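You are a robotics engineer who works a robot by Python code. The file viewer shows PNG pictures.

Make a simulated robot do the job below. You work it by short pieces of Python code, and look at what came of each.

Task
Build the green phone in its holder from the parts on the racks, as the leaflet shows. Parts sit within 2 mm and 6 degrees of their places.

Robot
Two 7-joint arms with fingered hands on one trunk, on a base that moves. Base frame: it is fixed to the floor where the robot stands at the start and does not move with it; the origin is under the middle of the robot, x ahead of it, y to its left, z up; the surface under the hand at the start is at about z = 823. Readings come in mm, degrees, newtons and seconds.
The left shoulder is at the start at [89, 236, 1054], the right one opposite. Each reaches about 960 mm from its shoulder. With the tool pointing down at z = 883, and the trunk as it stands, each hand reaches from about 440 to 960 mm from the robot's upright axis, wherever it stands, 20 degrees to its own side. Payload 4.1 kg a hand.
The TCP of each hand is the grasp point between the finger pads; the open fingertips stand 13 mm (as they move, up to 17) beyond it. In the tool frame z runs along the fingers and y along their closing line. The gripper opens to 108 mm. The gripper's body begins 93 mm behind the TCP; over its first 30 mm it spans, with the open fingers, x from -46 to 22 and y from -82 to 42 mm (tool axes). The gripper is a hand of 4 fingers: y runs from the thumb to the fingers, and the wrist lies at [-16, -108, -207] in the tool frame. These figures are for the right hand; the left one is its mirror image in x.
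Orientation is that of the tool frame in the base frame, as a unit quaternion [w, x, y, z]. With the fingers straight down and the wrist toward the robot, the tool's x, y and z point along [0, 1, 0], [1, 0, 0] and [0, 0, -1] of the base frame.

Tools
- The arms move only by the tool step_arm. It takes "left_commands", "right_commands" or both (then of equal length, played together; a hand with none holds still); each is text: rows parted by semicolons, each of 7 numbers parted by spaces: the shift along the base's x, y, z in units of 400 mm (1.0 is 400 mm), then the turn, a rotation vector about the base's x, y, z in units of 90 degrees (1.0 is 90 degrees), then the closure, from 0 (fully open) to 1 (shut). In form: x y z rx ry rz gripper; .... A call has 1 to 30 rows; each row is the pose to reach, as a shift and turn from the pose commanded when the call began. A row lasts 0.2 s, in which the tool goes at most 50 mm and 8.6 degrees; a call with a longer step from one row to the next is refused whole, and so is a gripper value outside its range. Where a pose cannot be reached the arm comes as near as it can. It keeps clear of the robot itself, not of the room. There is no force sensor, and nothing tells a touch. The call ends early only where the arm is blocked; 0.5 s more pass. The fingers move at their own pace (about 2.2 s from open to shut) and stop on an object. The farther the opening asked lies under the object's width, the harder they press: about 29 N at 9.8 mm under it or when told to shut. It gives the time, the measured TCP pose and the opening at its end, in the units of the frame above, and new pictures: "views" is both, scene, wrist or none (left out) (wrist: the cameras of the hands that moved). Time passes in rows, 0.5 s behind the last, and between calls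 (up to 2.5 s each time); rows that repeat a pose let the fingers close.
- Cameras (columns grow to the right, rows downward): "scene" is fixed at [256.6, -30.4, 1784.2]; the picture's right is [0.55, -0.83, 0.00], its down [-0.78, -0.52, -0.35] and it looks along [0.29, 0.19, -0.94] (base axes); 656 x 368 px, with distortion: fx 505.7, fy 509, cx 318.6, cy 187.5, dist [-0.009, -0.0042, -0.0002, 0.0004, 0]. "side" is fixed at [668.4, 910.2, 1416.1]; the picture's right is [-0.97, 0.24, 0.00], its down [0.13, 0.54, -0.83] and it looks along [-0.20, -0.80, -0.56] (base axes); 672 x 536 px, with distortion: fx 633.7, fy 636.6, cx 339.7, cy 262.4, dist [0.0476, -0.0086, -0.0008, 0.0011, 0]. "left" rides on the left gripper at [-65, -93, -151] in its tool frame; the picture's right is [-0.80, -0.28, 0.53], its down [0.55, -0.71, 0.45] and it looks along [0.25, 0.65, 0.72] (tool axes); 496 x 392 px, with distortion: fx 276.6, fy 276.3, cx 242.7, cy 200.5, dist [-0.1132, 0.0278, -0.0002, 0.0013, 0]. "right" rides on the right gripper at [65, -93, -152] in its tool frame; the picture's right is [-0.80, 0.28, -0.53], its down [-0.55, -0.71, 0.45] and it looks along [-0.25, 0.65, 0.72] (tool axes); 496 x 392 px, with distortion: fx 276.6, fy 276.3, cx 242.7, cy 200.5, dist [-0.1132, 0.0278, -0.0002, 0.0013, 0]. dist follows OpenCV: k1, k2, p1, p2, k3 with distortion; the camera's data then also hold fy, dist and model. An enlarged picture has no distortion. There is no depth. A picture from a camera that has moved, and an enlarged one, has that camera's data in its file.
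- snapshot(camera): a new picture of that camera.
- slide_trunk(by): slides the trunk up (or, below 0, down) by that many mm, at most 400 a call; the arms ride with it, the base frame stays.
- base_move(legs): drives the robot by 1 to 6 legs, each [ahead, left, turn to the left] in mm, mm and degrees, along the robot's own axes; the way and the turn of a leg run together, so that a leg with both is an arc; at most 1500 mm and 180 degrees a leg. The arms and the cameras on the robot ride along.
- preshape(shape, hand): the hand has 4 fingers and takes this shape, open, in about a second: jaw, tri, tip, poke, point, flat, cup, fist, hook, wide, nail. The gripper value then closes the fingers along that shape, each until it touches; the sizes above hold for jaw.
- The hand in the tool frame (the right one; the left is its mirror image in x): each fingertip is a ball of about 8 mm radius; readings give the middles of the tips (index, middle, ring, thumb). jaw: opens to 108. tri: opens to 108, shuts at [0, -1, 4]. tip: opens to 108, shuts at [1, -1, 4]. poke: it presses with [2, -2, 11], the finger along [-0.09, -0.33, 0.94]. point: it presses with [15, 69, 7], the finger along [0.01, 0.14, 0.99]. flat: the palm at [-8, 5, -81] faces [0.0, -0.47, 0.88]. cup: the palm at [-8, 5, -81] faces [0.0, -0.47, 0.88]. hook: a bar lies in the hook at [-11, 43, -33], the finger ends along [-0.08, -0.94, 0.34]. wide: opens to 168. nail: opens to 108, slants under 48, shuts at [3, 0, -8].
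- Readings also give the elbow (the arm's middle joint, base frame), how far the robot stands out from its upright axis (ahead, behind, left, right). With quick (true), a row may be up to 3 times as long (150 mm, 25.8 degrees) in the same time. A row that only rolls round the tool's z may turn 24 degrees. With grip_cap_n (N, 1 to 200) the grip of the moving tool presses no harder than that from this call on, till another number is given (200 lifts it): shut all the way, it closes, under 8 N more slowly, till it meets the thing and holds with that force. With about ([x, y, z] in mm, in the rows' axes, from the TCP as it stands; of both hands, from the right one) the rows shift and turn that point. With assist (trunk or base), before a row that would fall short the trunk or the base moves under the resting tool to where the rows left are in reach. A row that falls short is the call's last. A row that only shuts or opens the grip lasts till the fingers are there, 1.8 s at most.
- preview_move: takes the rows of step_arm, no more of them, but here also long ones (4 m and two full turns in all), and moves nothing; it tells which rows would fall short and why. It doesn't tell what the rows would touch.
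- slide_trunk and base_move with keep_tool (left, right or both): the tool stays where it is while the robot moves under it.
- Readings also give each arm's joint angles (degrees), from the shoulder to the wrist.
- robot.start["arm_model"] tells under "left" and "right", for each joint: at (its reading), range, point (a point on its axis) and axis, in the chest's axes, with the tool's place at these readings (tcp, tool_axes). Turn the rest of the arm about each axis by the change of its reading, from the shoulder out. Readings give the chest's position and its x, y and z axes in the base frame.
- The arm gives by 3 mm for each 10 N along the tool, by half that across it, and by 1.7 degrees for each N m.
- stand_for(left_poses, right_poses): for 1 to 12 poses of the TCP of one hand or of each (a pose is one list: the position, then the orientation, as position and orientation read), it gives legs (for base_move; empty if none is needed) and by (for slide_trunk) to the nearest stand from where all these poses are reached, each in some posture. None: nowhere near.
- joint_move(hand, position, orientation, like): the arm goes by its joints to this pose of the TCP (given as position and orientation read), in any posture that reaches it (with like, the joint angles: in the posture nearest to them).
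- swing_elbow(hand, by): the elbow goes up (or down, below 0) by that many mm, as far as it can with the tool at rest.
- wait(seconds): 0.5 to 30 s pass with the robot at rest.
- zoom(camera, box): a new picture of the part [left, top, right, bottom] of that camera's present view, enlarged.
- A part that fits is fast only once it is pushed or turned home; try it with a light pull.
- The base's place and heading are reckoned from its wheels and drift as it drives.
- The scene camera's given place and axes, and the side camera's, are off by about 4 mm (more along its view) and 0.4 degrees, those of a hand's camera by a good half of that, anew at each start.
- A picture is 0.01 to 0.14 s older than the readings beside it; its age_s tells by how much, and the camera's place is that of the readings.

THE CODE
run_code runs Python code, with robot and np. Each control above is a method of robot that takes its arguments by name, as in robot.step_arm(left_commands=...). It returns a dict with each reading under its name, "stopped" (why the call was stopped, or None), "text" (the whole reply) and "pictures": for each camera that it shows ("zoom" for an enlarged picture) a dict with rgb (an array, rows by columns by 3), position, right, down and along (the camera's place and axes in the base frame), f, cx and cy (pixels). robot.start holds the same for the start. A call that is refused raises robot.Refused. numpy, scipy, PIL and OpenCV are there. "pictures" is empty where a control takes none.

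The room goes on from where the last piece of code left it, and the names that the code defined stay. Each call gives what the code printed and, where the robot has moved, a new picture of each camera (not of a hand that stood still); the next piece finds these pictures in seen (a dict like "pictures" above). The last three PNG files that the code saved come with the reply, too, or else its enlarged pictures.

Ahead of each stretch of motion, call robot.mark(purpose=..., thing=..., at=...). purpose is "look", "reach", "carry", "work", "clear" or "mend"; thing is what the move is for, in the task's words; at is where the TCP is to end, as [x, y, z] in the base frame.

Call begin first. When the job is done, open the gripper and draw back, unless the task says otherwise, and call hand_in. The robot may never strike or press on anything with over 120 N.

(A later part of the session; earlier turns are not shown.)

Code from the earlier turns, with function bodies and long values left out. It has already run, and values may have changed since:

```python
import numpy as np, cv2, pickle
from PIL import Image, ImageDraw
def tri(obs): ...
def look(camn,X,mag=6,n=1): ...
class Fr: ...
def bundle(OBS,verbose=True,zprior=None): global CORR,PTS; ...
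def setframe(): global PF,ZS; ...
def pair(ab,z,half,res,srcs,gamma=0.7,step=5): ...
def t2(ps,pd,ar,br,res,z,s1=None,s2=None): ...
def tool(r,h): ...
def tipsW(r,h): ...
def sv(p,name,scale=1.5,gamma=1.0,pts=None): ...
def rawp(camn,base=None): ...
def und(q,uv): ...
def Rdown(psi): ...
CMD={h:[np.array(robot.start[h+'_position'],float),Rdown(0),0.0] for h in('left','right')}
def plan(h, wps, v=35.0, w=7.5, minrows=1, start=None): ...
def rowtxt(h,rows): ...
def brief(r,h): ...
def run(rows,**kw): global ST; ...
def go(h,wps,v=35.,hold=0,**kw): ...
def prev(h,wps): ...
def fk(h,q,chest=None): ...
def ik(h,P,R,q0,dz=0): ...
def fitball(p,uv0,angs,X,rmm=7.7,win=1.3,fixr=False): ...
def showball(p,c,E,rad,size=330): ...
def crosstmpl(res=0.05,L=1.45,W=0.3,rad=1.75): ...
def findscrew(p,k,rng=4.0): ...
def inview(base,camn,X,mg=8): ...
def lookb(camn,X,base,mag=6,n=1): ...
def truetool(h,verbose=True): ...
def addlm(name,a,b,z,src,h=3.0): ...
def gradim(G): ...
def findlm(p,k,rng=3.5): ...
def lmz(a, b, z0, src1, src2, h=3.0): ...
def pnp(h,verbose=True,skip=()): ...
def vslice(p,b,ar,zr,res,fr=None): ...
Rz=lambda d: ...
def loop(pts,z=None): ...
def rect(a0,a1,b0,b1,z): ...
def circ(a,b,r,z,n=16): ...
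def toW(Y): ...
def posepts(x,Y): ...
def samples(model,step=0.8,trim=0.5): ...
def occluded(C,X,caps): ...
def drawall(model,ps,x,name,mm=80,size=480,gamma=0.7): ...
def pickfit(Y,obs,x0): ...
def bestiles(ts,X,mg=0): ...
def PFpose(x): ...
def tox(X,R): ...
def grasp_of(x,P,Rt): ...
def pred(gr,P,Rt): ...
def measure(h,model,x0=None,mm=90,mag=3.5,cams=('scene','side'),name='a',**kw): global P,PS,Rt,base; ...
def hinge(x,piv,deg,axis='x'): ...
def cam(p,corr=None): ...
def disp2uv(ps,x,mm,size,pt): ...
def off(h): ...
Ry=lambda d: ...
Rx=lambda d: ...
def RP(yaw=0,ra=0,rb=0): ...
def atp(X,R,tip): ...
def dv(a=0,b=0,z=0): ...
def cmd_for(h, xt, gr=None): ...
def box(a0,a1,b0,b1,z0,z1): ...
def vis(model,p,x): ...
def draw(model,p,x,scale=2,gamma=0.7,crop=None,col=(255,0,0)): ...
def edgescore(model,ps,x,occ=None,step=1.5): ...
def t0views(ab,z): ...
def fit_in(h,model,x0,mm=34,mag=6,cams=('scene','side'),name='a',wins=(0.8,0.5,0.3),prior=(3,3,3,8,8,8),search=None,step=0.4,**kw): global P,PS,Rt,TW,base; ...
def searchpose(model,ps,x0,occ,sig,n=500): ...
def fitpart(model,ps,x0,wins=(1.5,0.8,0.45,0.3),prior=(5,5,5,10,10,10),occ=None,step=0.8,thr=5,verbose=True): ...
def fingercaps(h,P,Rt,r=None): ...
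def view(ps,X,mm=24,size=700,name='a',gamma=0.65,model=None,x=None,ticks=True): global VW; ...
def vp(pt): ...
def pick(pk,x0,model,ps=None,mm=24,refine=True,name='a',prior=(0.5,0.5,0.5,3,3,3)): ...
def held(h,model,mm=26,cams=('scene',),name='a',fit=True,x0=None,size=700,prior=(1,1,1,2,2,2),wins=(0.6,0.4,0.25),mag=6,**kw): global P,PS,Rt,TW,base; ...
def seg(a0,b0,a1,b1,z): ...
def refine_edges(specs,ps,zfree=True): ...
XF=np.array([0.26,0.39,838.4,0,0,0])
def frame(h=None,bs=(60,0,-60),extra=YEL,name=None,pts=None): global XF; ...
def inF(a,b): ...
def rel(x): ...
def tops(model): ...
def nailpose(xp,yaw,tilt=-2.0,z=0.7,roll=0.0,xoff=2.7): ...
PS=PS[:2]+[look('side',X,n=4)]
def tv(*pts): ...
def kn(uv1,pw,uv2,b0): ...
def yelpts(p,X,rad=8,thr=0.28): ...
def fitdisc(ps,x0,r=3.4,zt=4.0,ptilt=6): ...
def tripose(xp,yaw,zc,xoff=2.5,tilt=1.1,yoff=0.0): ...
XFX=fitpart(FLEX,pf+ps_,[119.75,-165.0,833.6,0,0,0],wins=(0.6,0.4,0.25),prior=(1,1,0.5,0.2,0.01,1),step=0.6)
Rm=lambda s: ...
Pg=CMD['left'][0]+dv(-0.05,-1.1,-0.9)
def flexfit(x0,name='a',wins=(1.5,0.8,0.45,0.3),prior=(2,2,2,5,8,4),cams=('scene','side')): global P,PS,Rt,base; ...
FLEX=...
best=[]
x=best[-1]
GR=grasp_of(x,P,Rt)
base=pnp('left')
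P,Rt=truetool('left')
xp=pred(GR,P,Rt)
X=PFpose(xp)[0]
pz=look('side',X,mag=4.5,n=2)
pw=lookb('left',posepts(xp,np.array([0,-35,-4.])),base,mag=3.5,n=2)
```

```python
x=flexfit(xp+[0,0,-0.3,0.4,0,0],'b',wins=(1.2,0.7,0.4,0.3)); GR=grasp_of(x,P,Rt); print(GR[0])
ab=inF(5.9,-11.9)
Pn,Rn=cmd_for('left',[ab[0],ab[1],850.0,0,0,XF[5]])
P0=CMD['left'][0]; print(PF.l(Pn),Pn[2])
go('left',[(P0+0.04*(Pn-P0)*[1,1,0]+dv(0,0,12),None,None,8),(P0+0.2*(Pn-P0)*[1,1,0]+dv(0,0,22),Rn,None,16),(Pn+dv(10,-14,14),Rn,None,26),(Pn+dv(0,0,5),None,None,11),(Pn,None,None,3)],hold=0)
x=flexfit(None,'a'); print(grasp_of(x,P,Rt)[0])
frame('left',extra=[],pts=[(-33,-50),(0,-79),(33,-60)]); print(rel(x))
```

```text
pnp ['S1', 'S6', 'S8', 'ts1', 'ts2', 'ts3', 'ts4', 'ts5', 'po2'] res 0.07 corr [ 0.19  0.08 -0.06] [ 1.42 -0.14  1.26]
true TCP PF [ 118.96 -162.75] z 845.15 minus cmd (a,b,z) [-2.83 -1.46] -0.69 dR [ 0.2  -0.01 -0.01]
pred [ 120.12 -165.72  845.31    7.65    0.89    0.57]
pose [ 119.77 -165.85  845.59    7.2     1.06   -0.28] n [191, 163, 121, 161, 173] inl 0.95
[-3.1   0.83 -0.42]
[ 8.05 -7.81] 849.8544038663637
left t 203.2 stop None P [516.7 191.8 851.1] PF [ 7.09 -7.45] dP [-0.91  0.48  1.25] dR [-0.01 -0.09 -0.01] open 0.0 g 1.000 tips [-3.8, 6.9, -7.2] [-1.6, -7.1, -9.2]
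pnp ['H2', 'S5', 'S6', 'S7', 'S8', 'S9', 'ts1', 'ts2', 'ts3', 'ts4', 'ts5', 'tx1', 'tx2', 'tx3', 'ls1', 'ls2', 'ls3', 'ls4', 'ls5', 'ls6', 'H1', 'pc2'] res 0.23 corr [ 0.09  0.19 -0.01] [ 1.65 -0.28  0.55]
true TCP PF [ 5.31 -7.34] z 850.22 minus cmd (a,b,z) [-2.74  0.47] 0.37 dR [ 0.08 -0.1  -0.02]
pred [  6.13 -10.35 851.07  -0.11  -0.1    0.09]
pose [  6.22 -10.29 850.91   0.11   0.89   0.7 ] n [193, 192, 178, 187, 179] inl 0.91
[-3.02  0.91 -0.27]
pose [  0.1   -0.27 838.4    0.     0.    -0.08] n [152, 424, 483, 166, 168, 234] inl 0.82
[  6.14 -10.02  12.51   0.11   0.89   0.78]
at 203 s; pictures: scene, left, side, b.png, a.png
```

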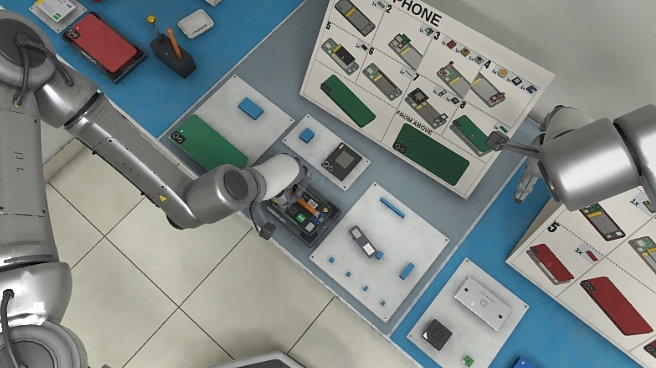

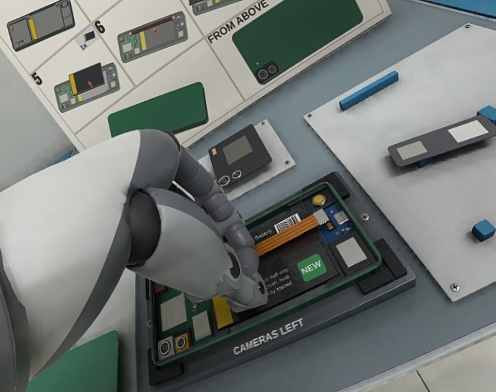

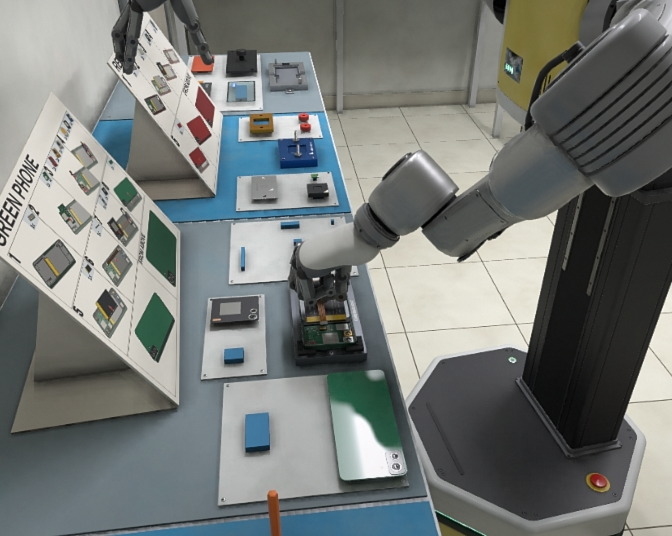

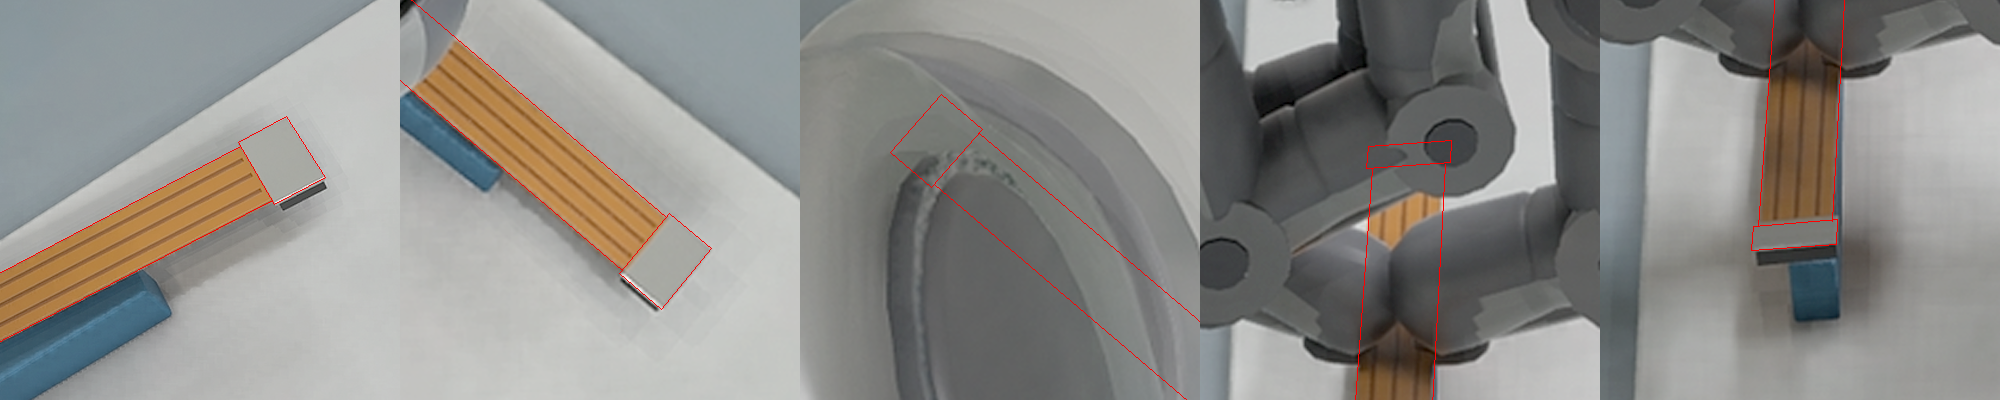

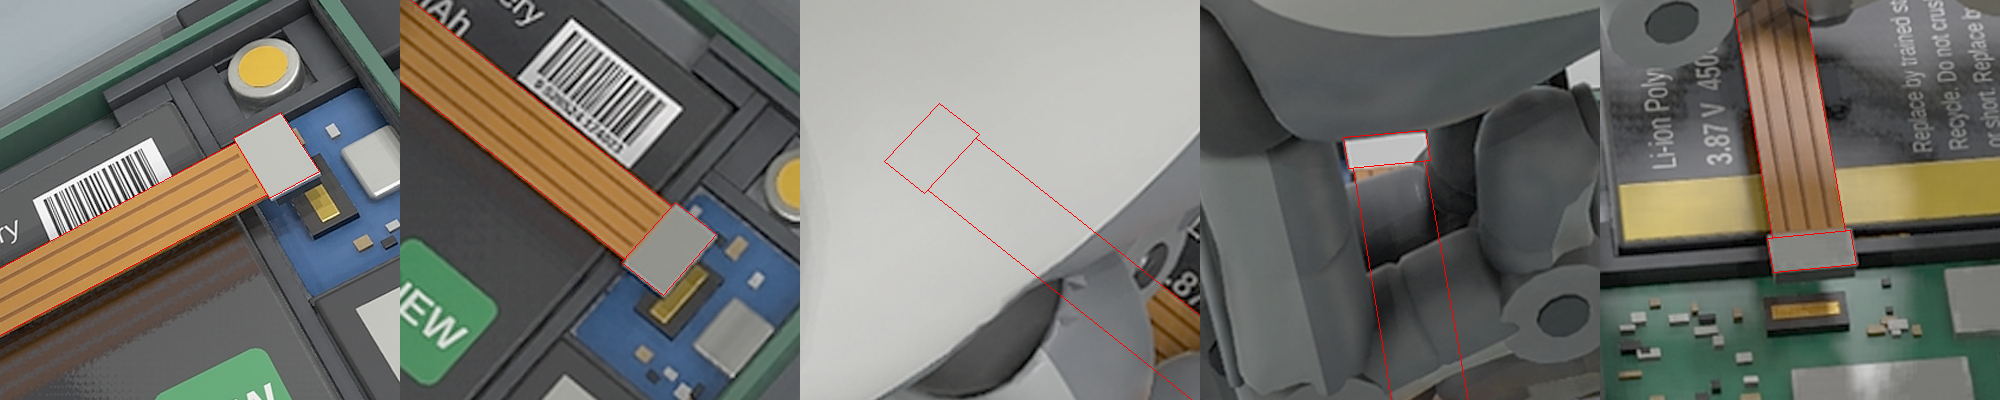

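```python
GR=grasp_of(x,P,Rt); XFL=x.copy()
CON=[(A,B,None) for A,B in rect(-5.1,5.1,-3.2,3.2,2.4)+rect(-4.25,4.25,-1.25,1.25,2.55)]
CG=[(A,B,None) for A,B in rect(-4.25,4.25,-1.25,1.25,2.55)]
c1=fitpart(CG,[PS[0],PS[1]],[5.8,-65.3,838.4,0,0,0],wins=(0.8,0.5,0.3),prior=(1,1,0.1,0.01,0.01,1),step=0.4,thr=15)
c2=fitpart(CG,[PS[4]],[6.1,40.9,838.4,0,0,0],wins=(0.8,0.5,0.3),prior=(1,1,0.01,0.01,0.01,1),step=0.4,thr=15)
im=[]
for p,c in((PS[0],c1),(PS[1],c1),(PS[4],c2)):
    view([p],PFpose(c)[0]+[0,0,2],mm=24,size=500,name='a',model=CON,x=c); im.append(np.array(Image.open('a.png')))
Image.fromarray(np.hstack(im)).save('a.png')
print(rel(c1),rel(c2))
```

```text
pose [  5.85 -65.62 838.37   0.     0.    -0.4 ] n [28, 42] inl 0.97
pose [  6.45  40.88 838.4    0.     0.     0.03] n [42] inl 0.98
[  5.84 -65.34  -0.03   0.     0.    -0.32] [ 6.29 41.15 -0.    0.    0.    0.11]
at 203 s; pictures: a.png
```

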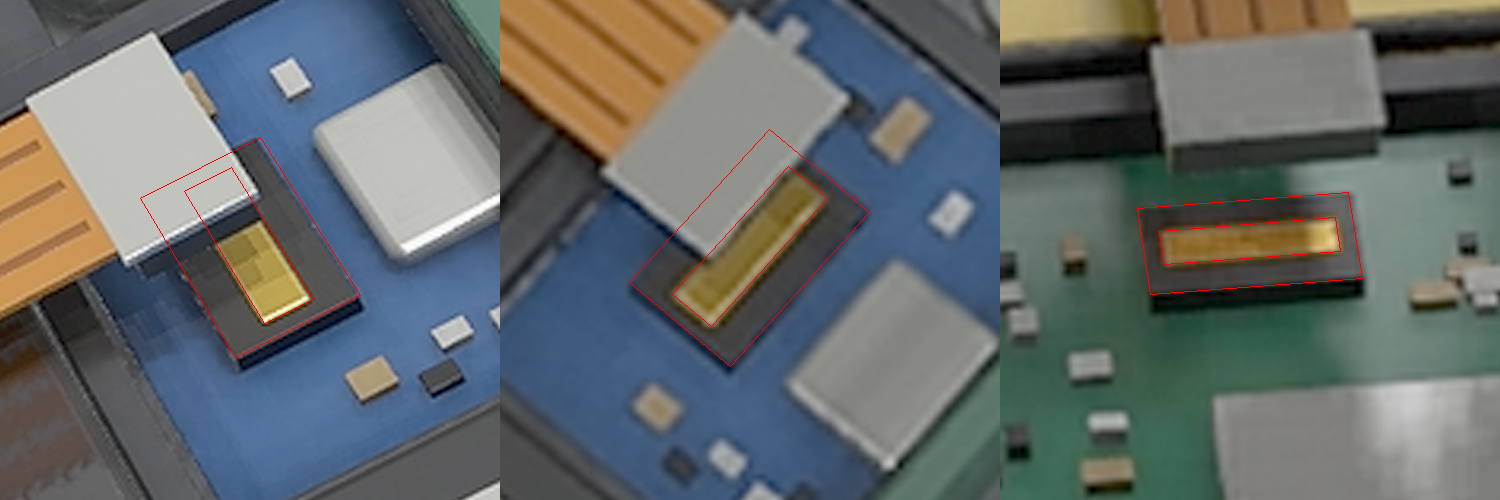

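```python
Pn,Rn=cmd_for('left',[6.1,-12.3,844.4,0,0.89,-0.2])
go('left',[(Pn+dv(0,0,3),Rn,None,3),(Pn,None,None,1.5)],hold=0)
x=flexfit(None,'a',wins=(0.8,0.45,0.3)); print(grasp_of(x,P,Rt)[0]); print(rel(x))
```

```text
left t 204.6 stop None P [515.3 190.  845.1] PF [ 5.93 -9.41] dP [-1.98  0.65  1.76] dR [0.04 0.09 0.14] open 0.0 g 1.000 tips [-3.8, 6.9, -7.2] [-1.6, -7.1, -9.2]
pnp ['H2', 'S5', 'S6', 'S7', 'S8', 'S9', 'ts1', 'ts2', 'ts3', 'ts4', 'ts5', 'tx1', 'tx2', 'tx3', 'ls1', 'ls2', 'ls3', 'ls4', 'ls5', 'ls6'] res 0.15 corr [ 0.16  0.18 -0.14] [ 0.65 -1.54 -0.41]
true TCP PF [ 4.31 -9.71] z 843.56 minus cmd (a,b,z) [-3.66  0.09] 0.22 dR [ 0.13 -0.04  0.05]
pred [  5.18 -12.68 844.25   0.04   0.96  -0.13]
pose [  5.18 -12.67 844.34   0.12   1.3   -0.09] n [193, 206, 189, 181, 182] inl 0.92
[-3.03  0.91 -0.36]
[  5.1  -12.4    5.94   0.12   1.3   -0.01]
at 205 s; pictures: scene, left, side, a.png
```

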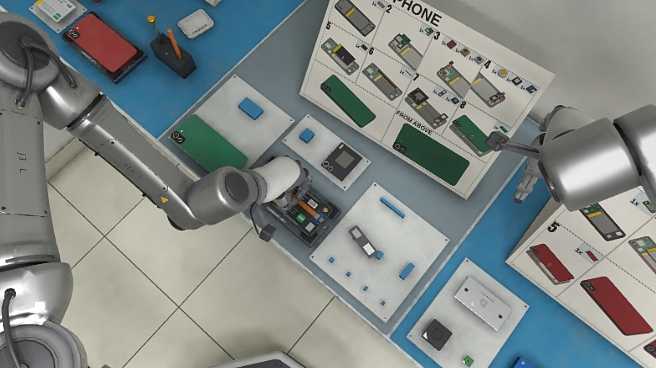

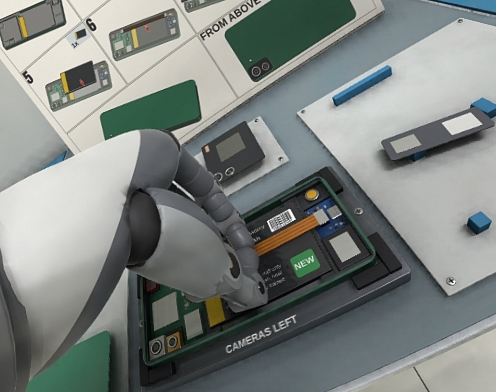

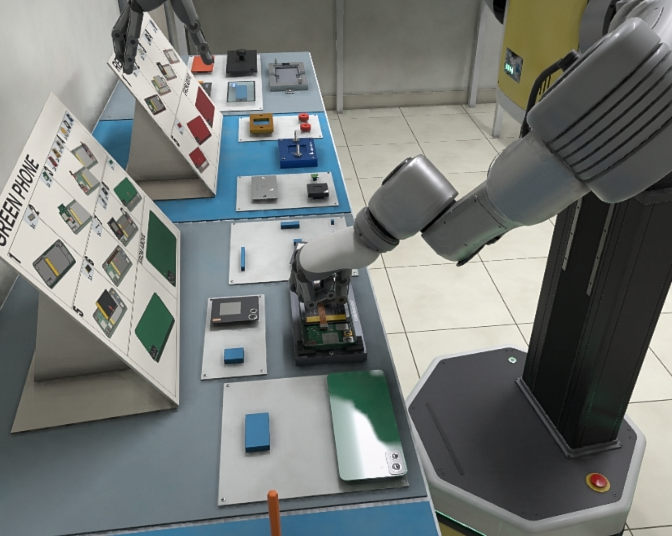

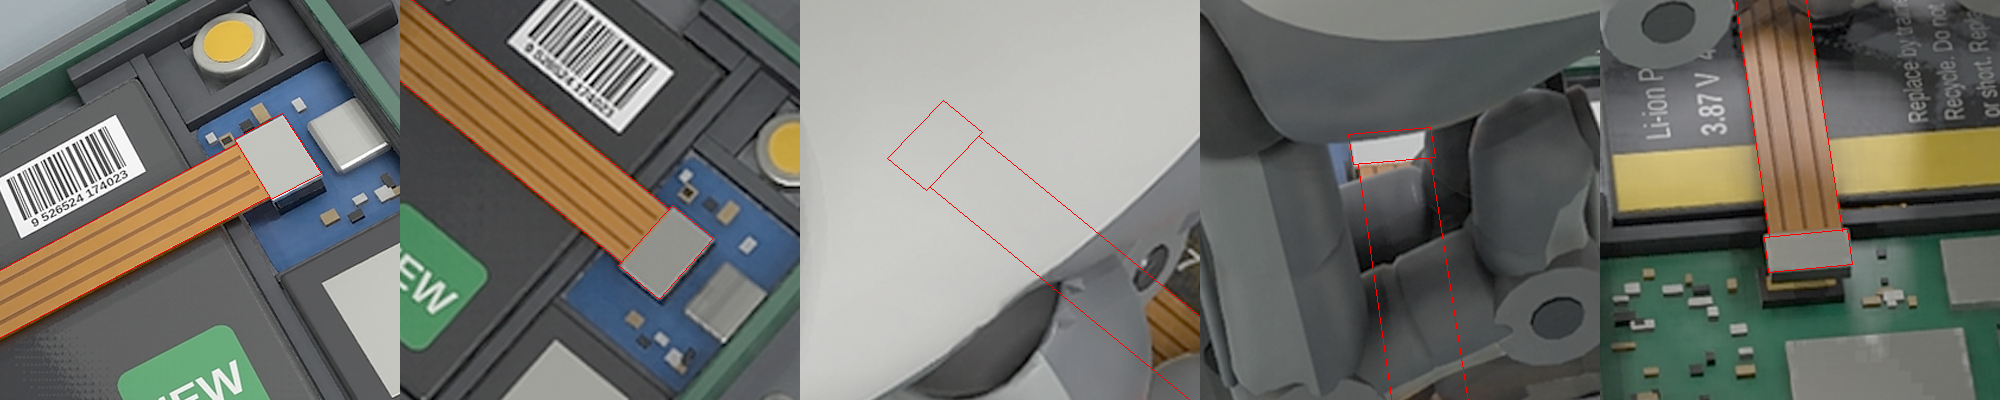

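```python
GR=grasp_of(x,P,Rt)
go('left',[(CMD['left'][0]+dv(0.8,0.3,0.1),None,None,2)],hold=1)
x=flexfit(None,'a',wins=(0.8,0.45,0.3)); print(grasp_of(x,P,Rt)[0])
frame('left',extra=[],pts=[(-33,-50),(0,-79),(33,-60)]); print(rel(x))
```

```text
left t 205.1 stop None P [515.2 190.1 845.1] PF [ 5.82 -9.33] dP [-2.91  0.55  1.66] dR [0.04 0.09 0.14] open 0.0 g 1.000 tips [-3.8, 6.9, -7.2] [-1.6, -7.1, -9.2]
pnp ['H2', 'S5', 'S6', 'S7', 'S8', 'S9', 'ts1', 'ts2', 'ts3', 'ts4', 'ts5', 'tx1', 'tx2', 'tx3', 'ls1', 'ls2', 'ls3', 'ls4', 'ls5', 'ls6'] res 0.10 corr [ 0.16  0.17 -0.14] [ 0.63 -1.63 -0.33]
true TCP PF [ 4.36 -9.74] z 843.57 minus cmd (a,b,z) [-4.42 -0.24] 0.13 dR [ 0.13 -0.04  0.05]
pred [  5.22 -12.7  844.35   0.12   1.3   -0.09]
pose [  5.2  -12.72 844.51   0.34   1.2   -0.13] n [193, 206, 188, 180, 188] inl 0.93
[-3.06  0.9  -0.52]
pose [  0.12  -0.25 838.4    0.     0.    -0.11] n [132, 403, 461, 160, 166, 219] inl 0.83
[  5.11 -12.46   6.11   0.34   1.2   -0.02]
at 205 s; pictures: scene, side, a.png
```

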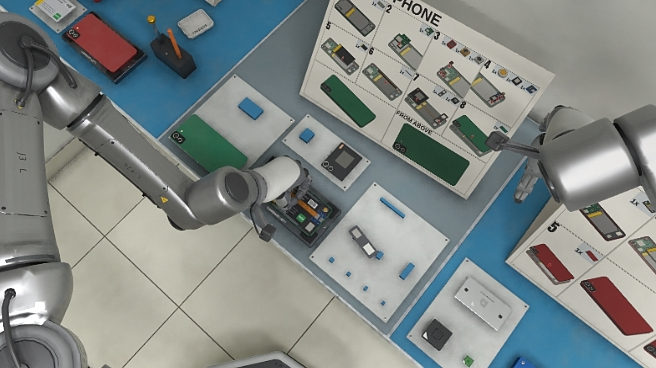

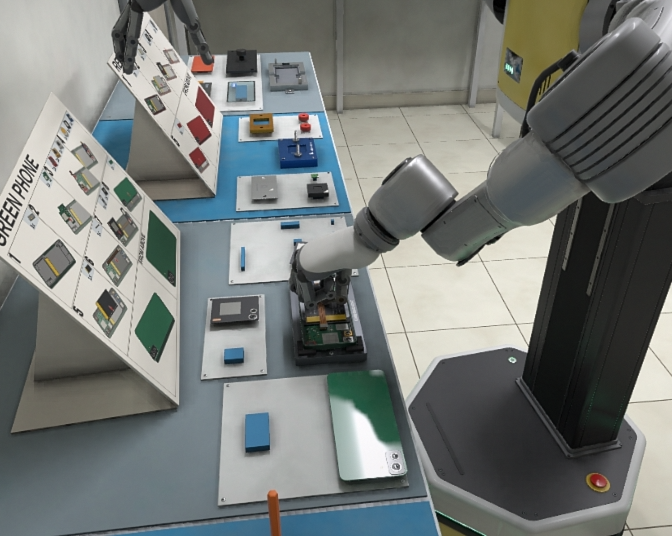

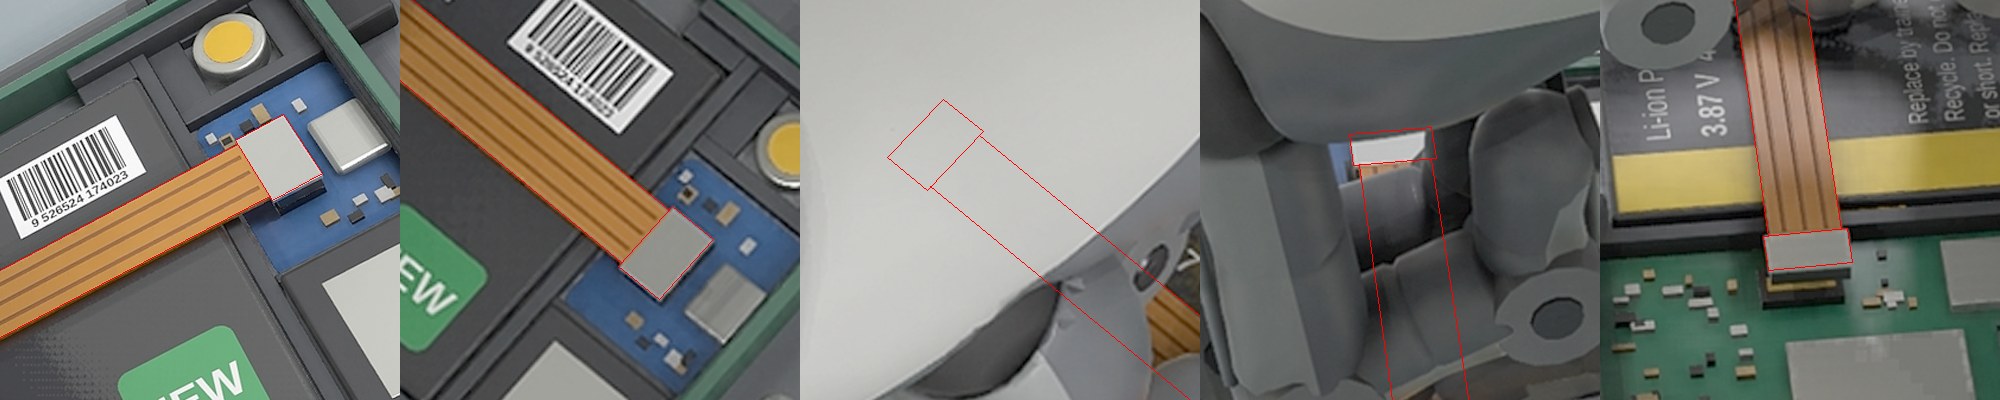

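```python
GR=grasp_of(x,P,Rt)
go('left',[(CMD['left'][0]+dv(-0.4,0.0,1.0),None,None,2)],hold=1)
x=flexfit(None,'a',wins=(0.8,0.45,0.3)); print(grasp_of(x,P,Rt)[0]); print(rel(x))
```

```text
left t 205.6 stop None P [515.4 189.7 845. ] PF [ 6.07 -9.7 ] dP [-2.31  0.1   0.56] dR [0.04 0.09 0.14] open 0.0 g 1.000 tips [-3.8, 6.9, -7.2] [-1.6, -7.1, -9.2]
pnp ['H2', 'S5', 'S6', 'S7', 'S8', 'S9', 'ts1', 'ts2', 'ts3', 'ts4', 'ts5', 'tx1', 'tx2', 'tx3', 'ls1', 'ls2', 'ls3', 'ls4', 'ls5', 'ls6', 'H1'] res 0.10 corr [0.09 0.07 0.03] [1.46 0.69 0.32]
true TCP PF [ 4.53 -9.63] z 843.83 minus cmd (a,b,z) [-3.85 -0.13] -0.61 dR [ 0.13 -0.02  0.04]
pred [  5.37 -12.6  844.77   0.34   1.22  -0.13]
pose [  5.45 -12.58 844.68   0.48   0.94  -0.03] n [191, 206, 188, 176, 181] inl 0.96
[-3.03  0.97 -0.43]
[  5.35 -12.32   6.28   0.48   0.94   0.08]
at 206 s; pictures: scene, side, a.png
```

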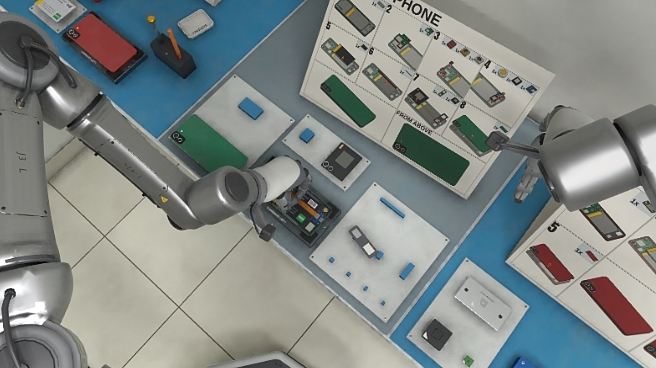

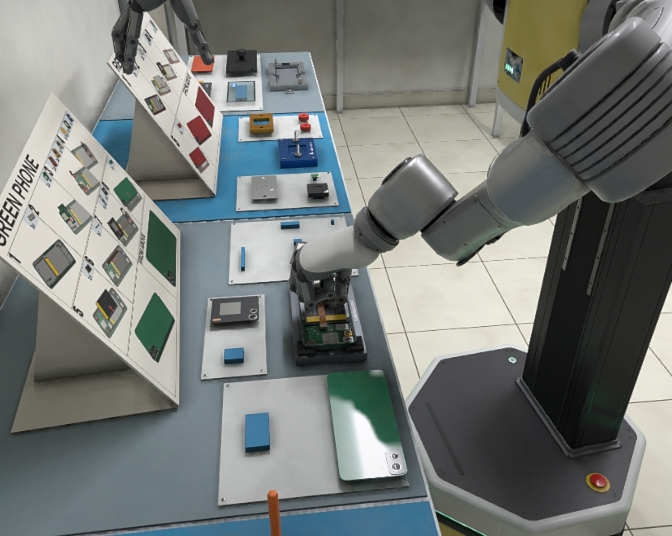

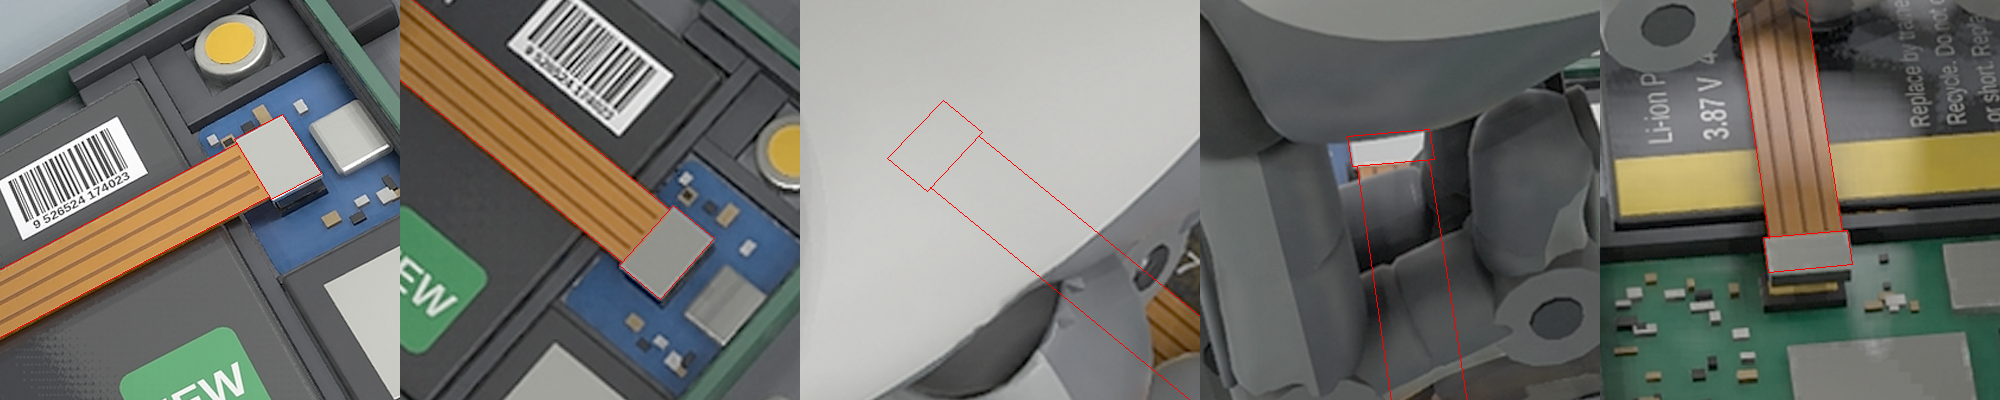

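```python
GR=grasp_of(x,P,Rt)
go('left',[(CMD['left'][0]+dv(0.6,0.2,0.3),None,None,2)],hold=1)
x=flexfit(None,'a',wins=(0.8,0.45,0.3)); print(grasp_of(x,P,Rt)[0]); print(rel(x))
```

```text
left t 206.1 stop None P [515.5 189.8 845. ] PF [ 6.16 -9.59] dP [-2.83  0.08  0.26] dR [0.04 0.09 0.14] open 0.0 g 1.000 tips [-3.8, 6.9, -7.2] [-1.6, -7.1, -9.2]
pnp ['H2', 'S5', 'S6', 'S7', 'S8', 'S9', 'ts1', 'ts2', 'ts3', 'ts4', 'ts5', 'tx1', 'tx2', 'tx3', 'ls1', 'ls2', 'ls3', 'ls4', 'ls5', 'ls6'] res 0.10 corr [0.07 0.06 0.02] [ 0.66 -0.08  0.23]
true TCP PF [ 5.33 -9.23] z 844.69 minus cmd (a,b,z) [-3.65  0.07] -0.04 dR [ 0.13 -0.04  0.05]
pred [  6.25 -12.19 845.55   0.47   0.93  -0.03]
pose [  6.17 -12.25 845.59   0.4    0.89  -0.05] n [193, 206, 187, 184, 182] inl 0.98
[-3.1   0.89 -0.47]
[  6.07 -11.99   7.19   0.4    0.89   0.06]
at 206 s; pictures: scene, side, a.png
```

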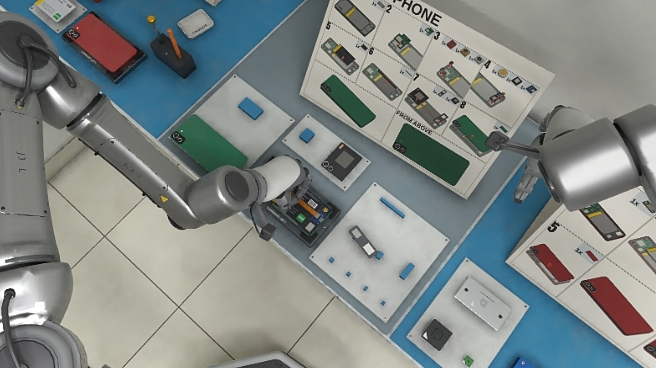

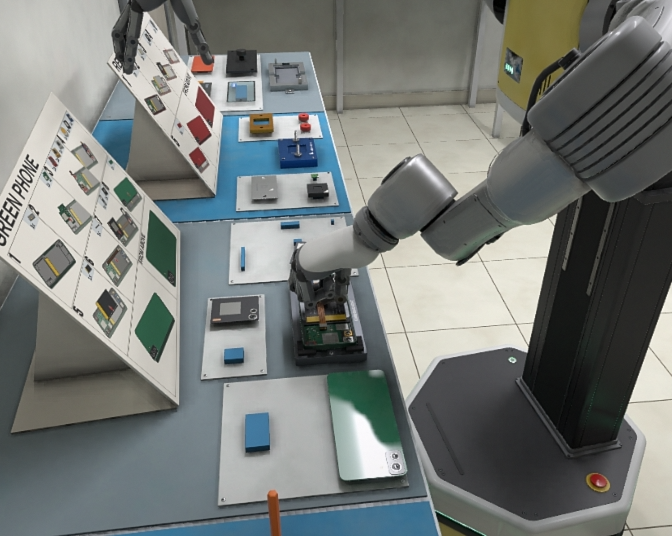

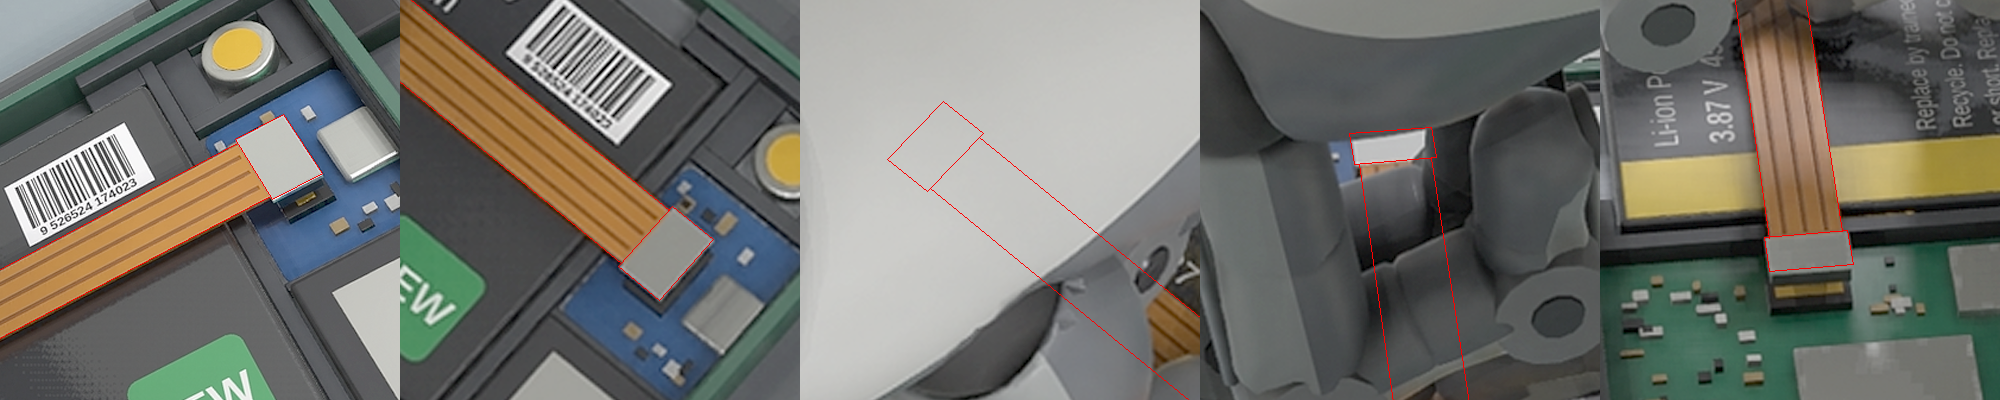

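```python
Pc=CMD['left'][0]
robot.mark(purpose='clear',thing='flex cable',at=[float(v) for v in Pc+dv(0,0,8)])
go('left',[(Pc,None,0.93),(None,None,None),(Pc+dv(0,0,8),None,None,4)],hold=0)
x=flexfit([6.15,-12.3,843.2,0,0,-0.1],'a',wins=(1.2,0.8,0.45,0.3))
frame('left',extra=[],pts=[(-33,-50),(0,-79),(33,-60)]); print(rel(x))
view([PS[0],PS[4]],PF.w(5.9,-65.4,842),mm=22,size=700,name='b',gamma=0.6)
im0=np.array(Image.open('b.png'))[:,:700]
view([PS[4]],PF.w(6.3,40.9,842),mm=22,size=700,name='b',gamma=0.6)
Image.fromarray(np.hstack([im0,np.array(Image.open('b.png'))])).save('b.png')
```

```text
left t 208.2 stop None P [516.4 190.6 853.4] PF [ 6.95 -8.68] dP [-1.93  0.88  0.66] dR [0.04 0.09 0.14] open 8.4 g 0.930 tips [-2.2, 12.3, -7.0] [-2.1, -12.2, -8.9]
pnp ['H2', 'S5', 'S6', 'S7', 'S8', 'S9', 'ts1', 'ts2', 'ts3', 'ts4', 'ts5', 'tx1', 'tx2', 'tx3', 'ls1', 'ls2', 'ls3', 'ls4', 'ls5', 'ls6', 'H1'] res 0.12 corr [ 0.09  0.11 -0.11] [ 1.15 -0.55 -0.19]
true TCP PF [ 5.96 -9.19] z 853.36 minus cmd (a,b,z) [-3.02  0.11] 0.63 dR [ 0.14 -0.05  0.06]
pred [  6.15 -12.3  843.2    0.     0.    -0.1 ]
pose [  5.93 -11.62 844.14  -0.73   2.28  -0.7 ] n [79, 104, 95, 95, 99] inl 0.56
pose [  0.04  -0.25 838.4    0.     0.     0.  ] n [148, 419, 476, 169, 169, 233] inl 0.84
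[  5.89 -11.37   5.74  -0.73   2.28  -0.7 ]
at 208 s; pictures: scene, left, side, a.png, b.png
```

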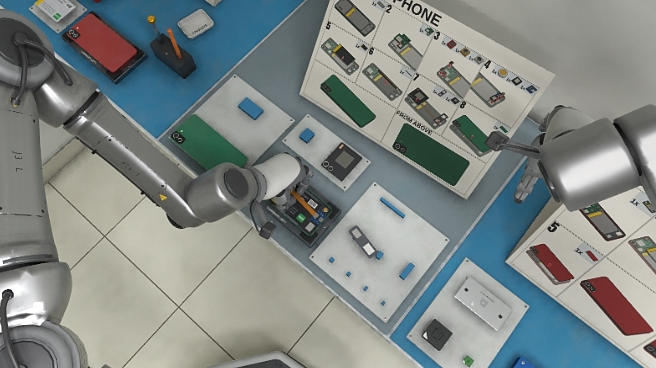

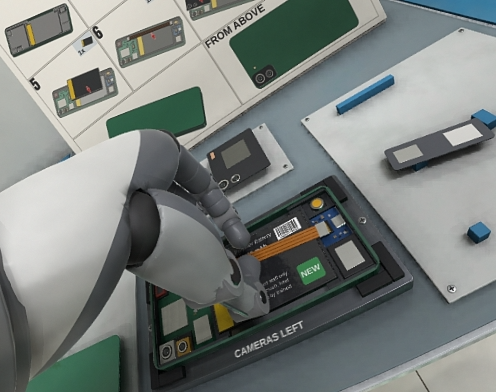

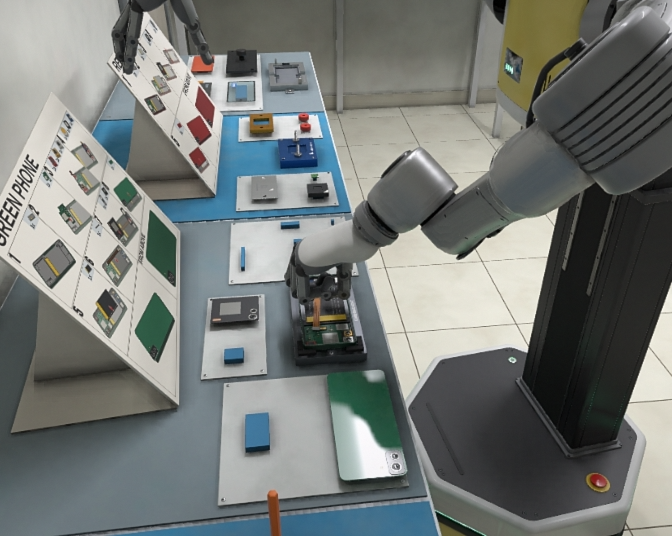

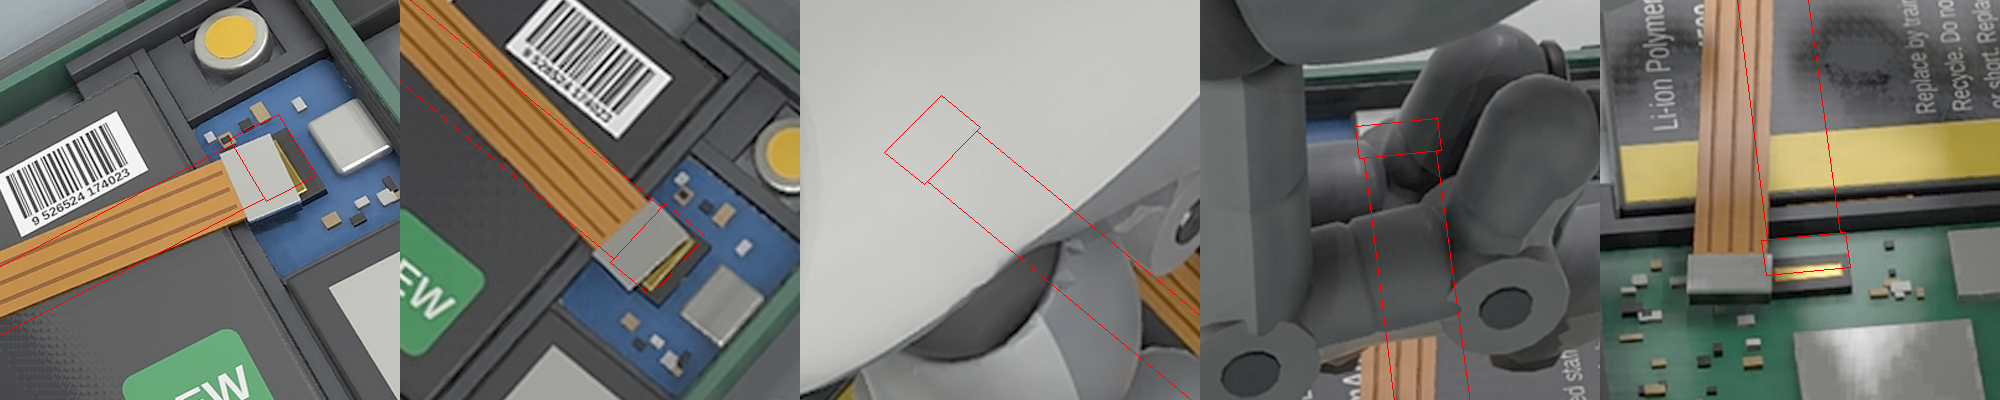

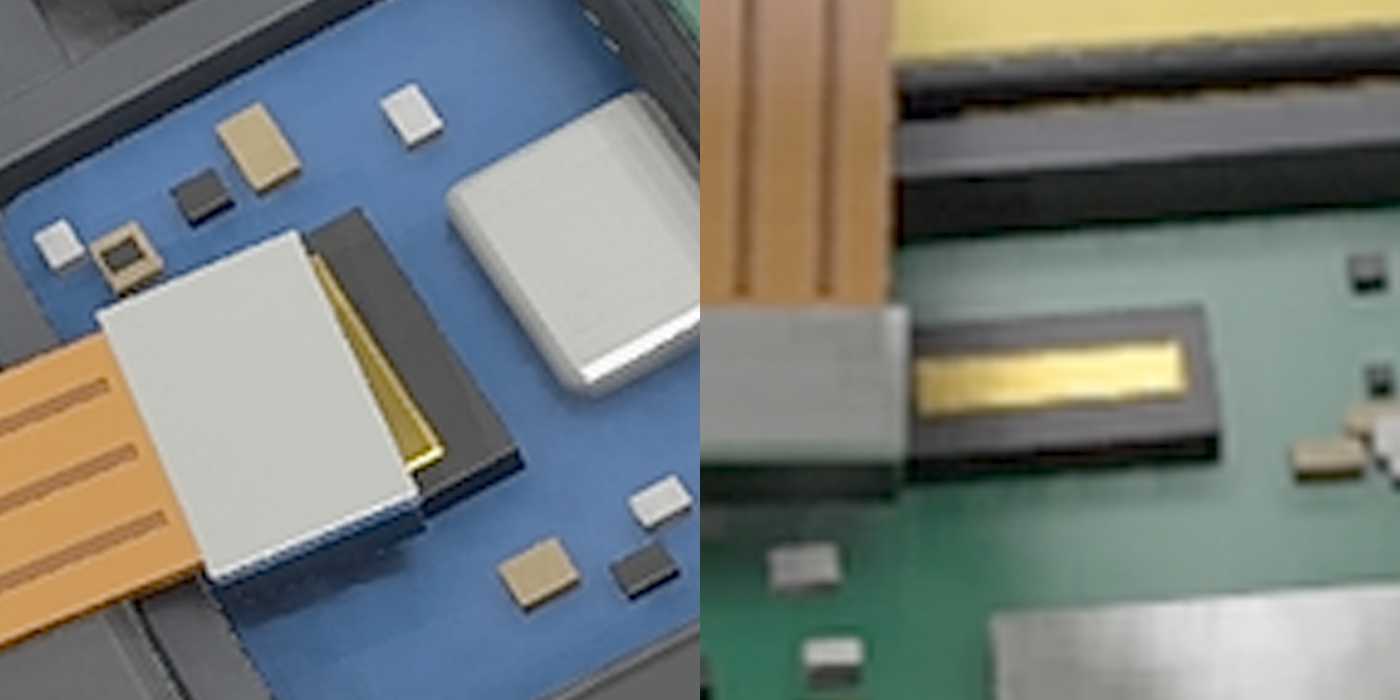

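```python
x=flexfit([10.4,-9.2,843.2,0,0,-5.6],'a',wins=(1.5,1.0,0.6,0.3),prior=(2,2,1,1,3,2)); print(rel(x)); XFL=x.copy()
for s in(-1,1):
    Y=posepts(x,np.array([0,s*52.85,0.])); print(PF.l(Y),Y[2])
```

```text
pnp ['H2', 'S5', 'S6', 'S7', 'S8', 'S9', 'ts1', 'ts2', 'ts3', 'ts4', 'ts5', 'tx1', 'tx2', 'tx3', 'ls1', 'ls2', 'ls3', 'ls4', 'ls5', 'ls6', 'H1'] res 0.12 corr [ 0.09  0.11 -0.11] [ 1.15 -0.55 -0.19]
true TCP PF [ 5.96 -9.19] z 853.37 minus cmd (a,b,z) [-3.02  0.11] 0.63 dR [ 0.14 -0.05  0.06]
pred [ 10.4  -9.2 843.2   0.    0.   -5.6]
pose [ 10.49  -9.42 843.33  -0.13   1.37  -6.26] n [198, 245, 190, 248, 256] inl 0.91
[10.45 -9.17  4.93 -0.13  1.37 -6.26]
[  4.73 -61.96] 843.4539513986847
[16.25 43.11] 843.2058998489808
at 208 s; pictures: a.png
```

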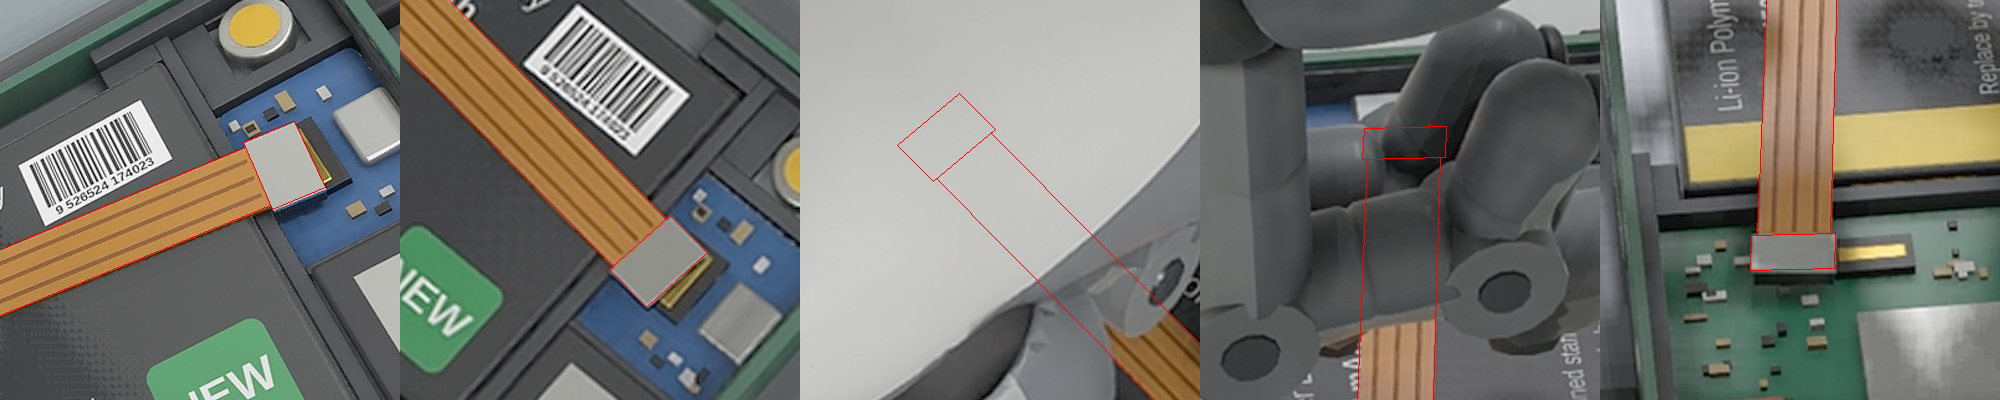

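```python
Rn=Rz(-6.2)@CMD['left'][1]
Y=posepts(XFL,np.array([0,52.85,0.])); 
Tg=Y-Rn@np.array([-3.0,0.9,0])+dv(-0.7,0,0); Tg[2]=843.4
robot.mark(purpose='mend',thing='flex cable',at=[float(v) for v in Tg])
Pg=CMD['left'][0]-(P-Tg)
go('left',[(Pg+dv(0,0,9),Rn,None,20),(Pg+dv(0,0,3.5),None,None,3)],hold=0)
x=flexfit(XFL,'b',wins=(0.6,0.3),prior=(1,1,1,1,1,1))
print('err',PF.l(P)-PF.l(Tg),P[2]-Tg[2])
ps2=[lookb('left',Y,base,n=2),look('side',Y,n=3)]
view(ps2,Y,mm=45,size=700,name='a',gamma=0.6,model=FLEX,x=x)
```

```text
left t 209.5 stop None P [534.  242.7 847.8] PF [17.81 45.23] dP [-0.31 -0.79  1.53] dR [ 0.18  0.12 -0.19] open 8.4 g 0.930 tips [-2.2, 12.3, -7.0] [-2.1, -12.2, -8.9]
pnp ['H2', 'S5', 'S6', 'S7', 'ts1', 'ts2', 'ts3', 'ts4', 'ts5', 'tx1', 'tx2', 'tx3', 'ls4', 'ls5', 'H1'] res 0.14 corr [ 0.12  0.13 -0.07] [ 0.8  -0.91 -1.14]
true TCP PF [15.19 45.86] z 846.72 minus cmd (a,b,z) [-2.83 -0.19] 0.45 dR [ 0.24  0.1  -0.21]
pred [ 10.49  -9.42 843.33  -0.13   1.37  -6.26]
pose [ 10.47  -9.43 843.31  -0.1    1.14  -6.2 ] n [202, 360, 350, 20, 24] inl 0.95
err [ 0.18 -0.3 ] 3.324880993375814
at 210 s; pictures: scene, left, side, b.png, a.png
```

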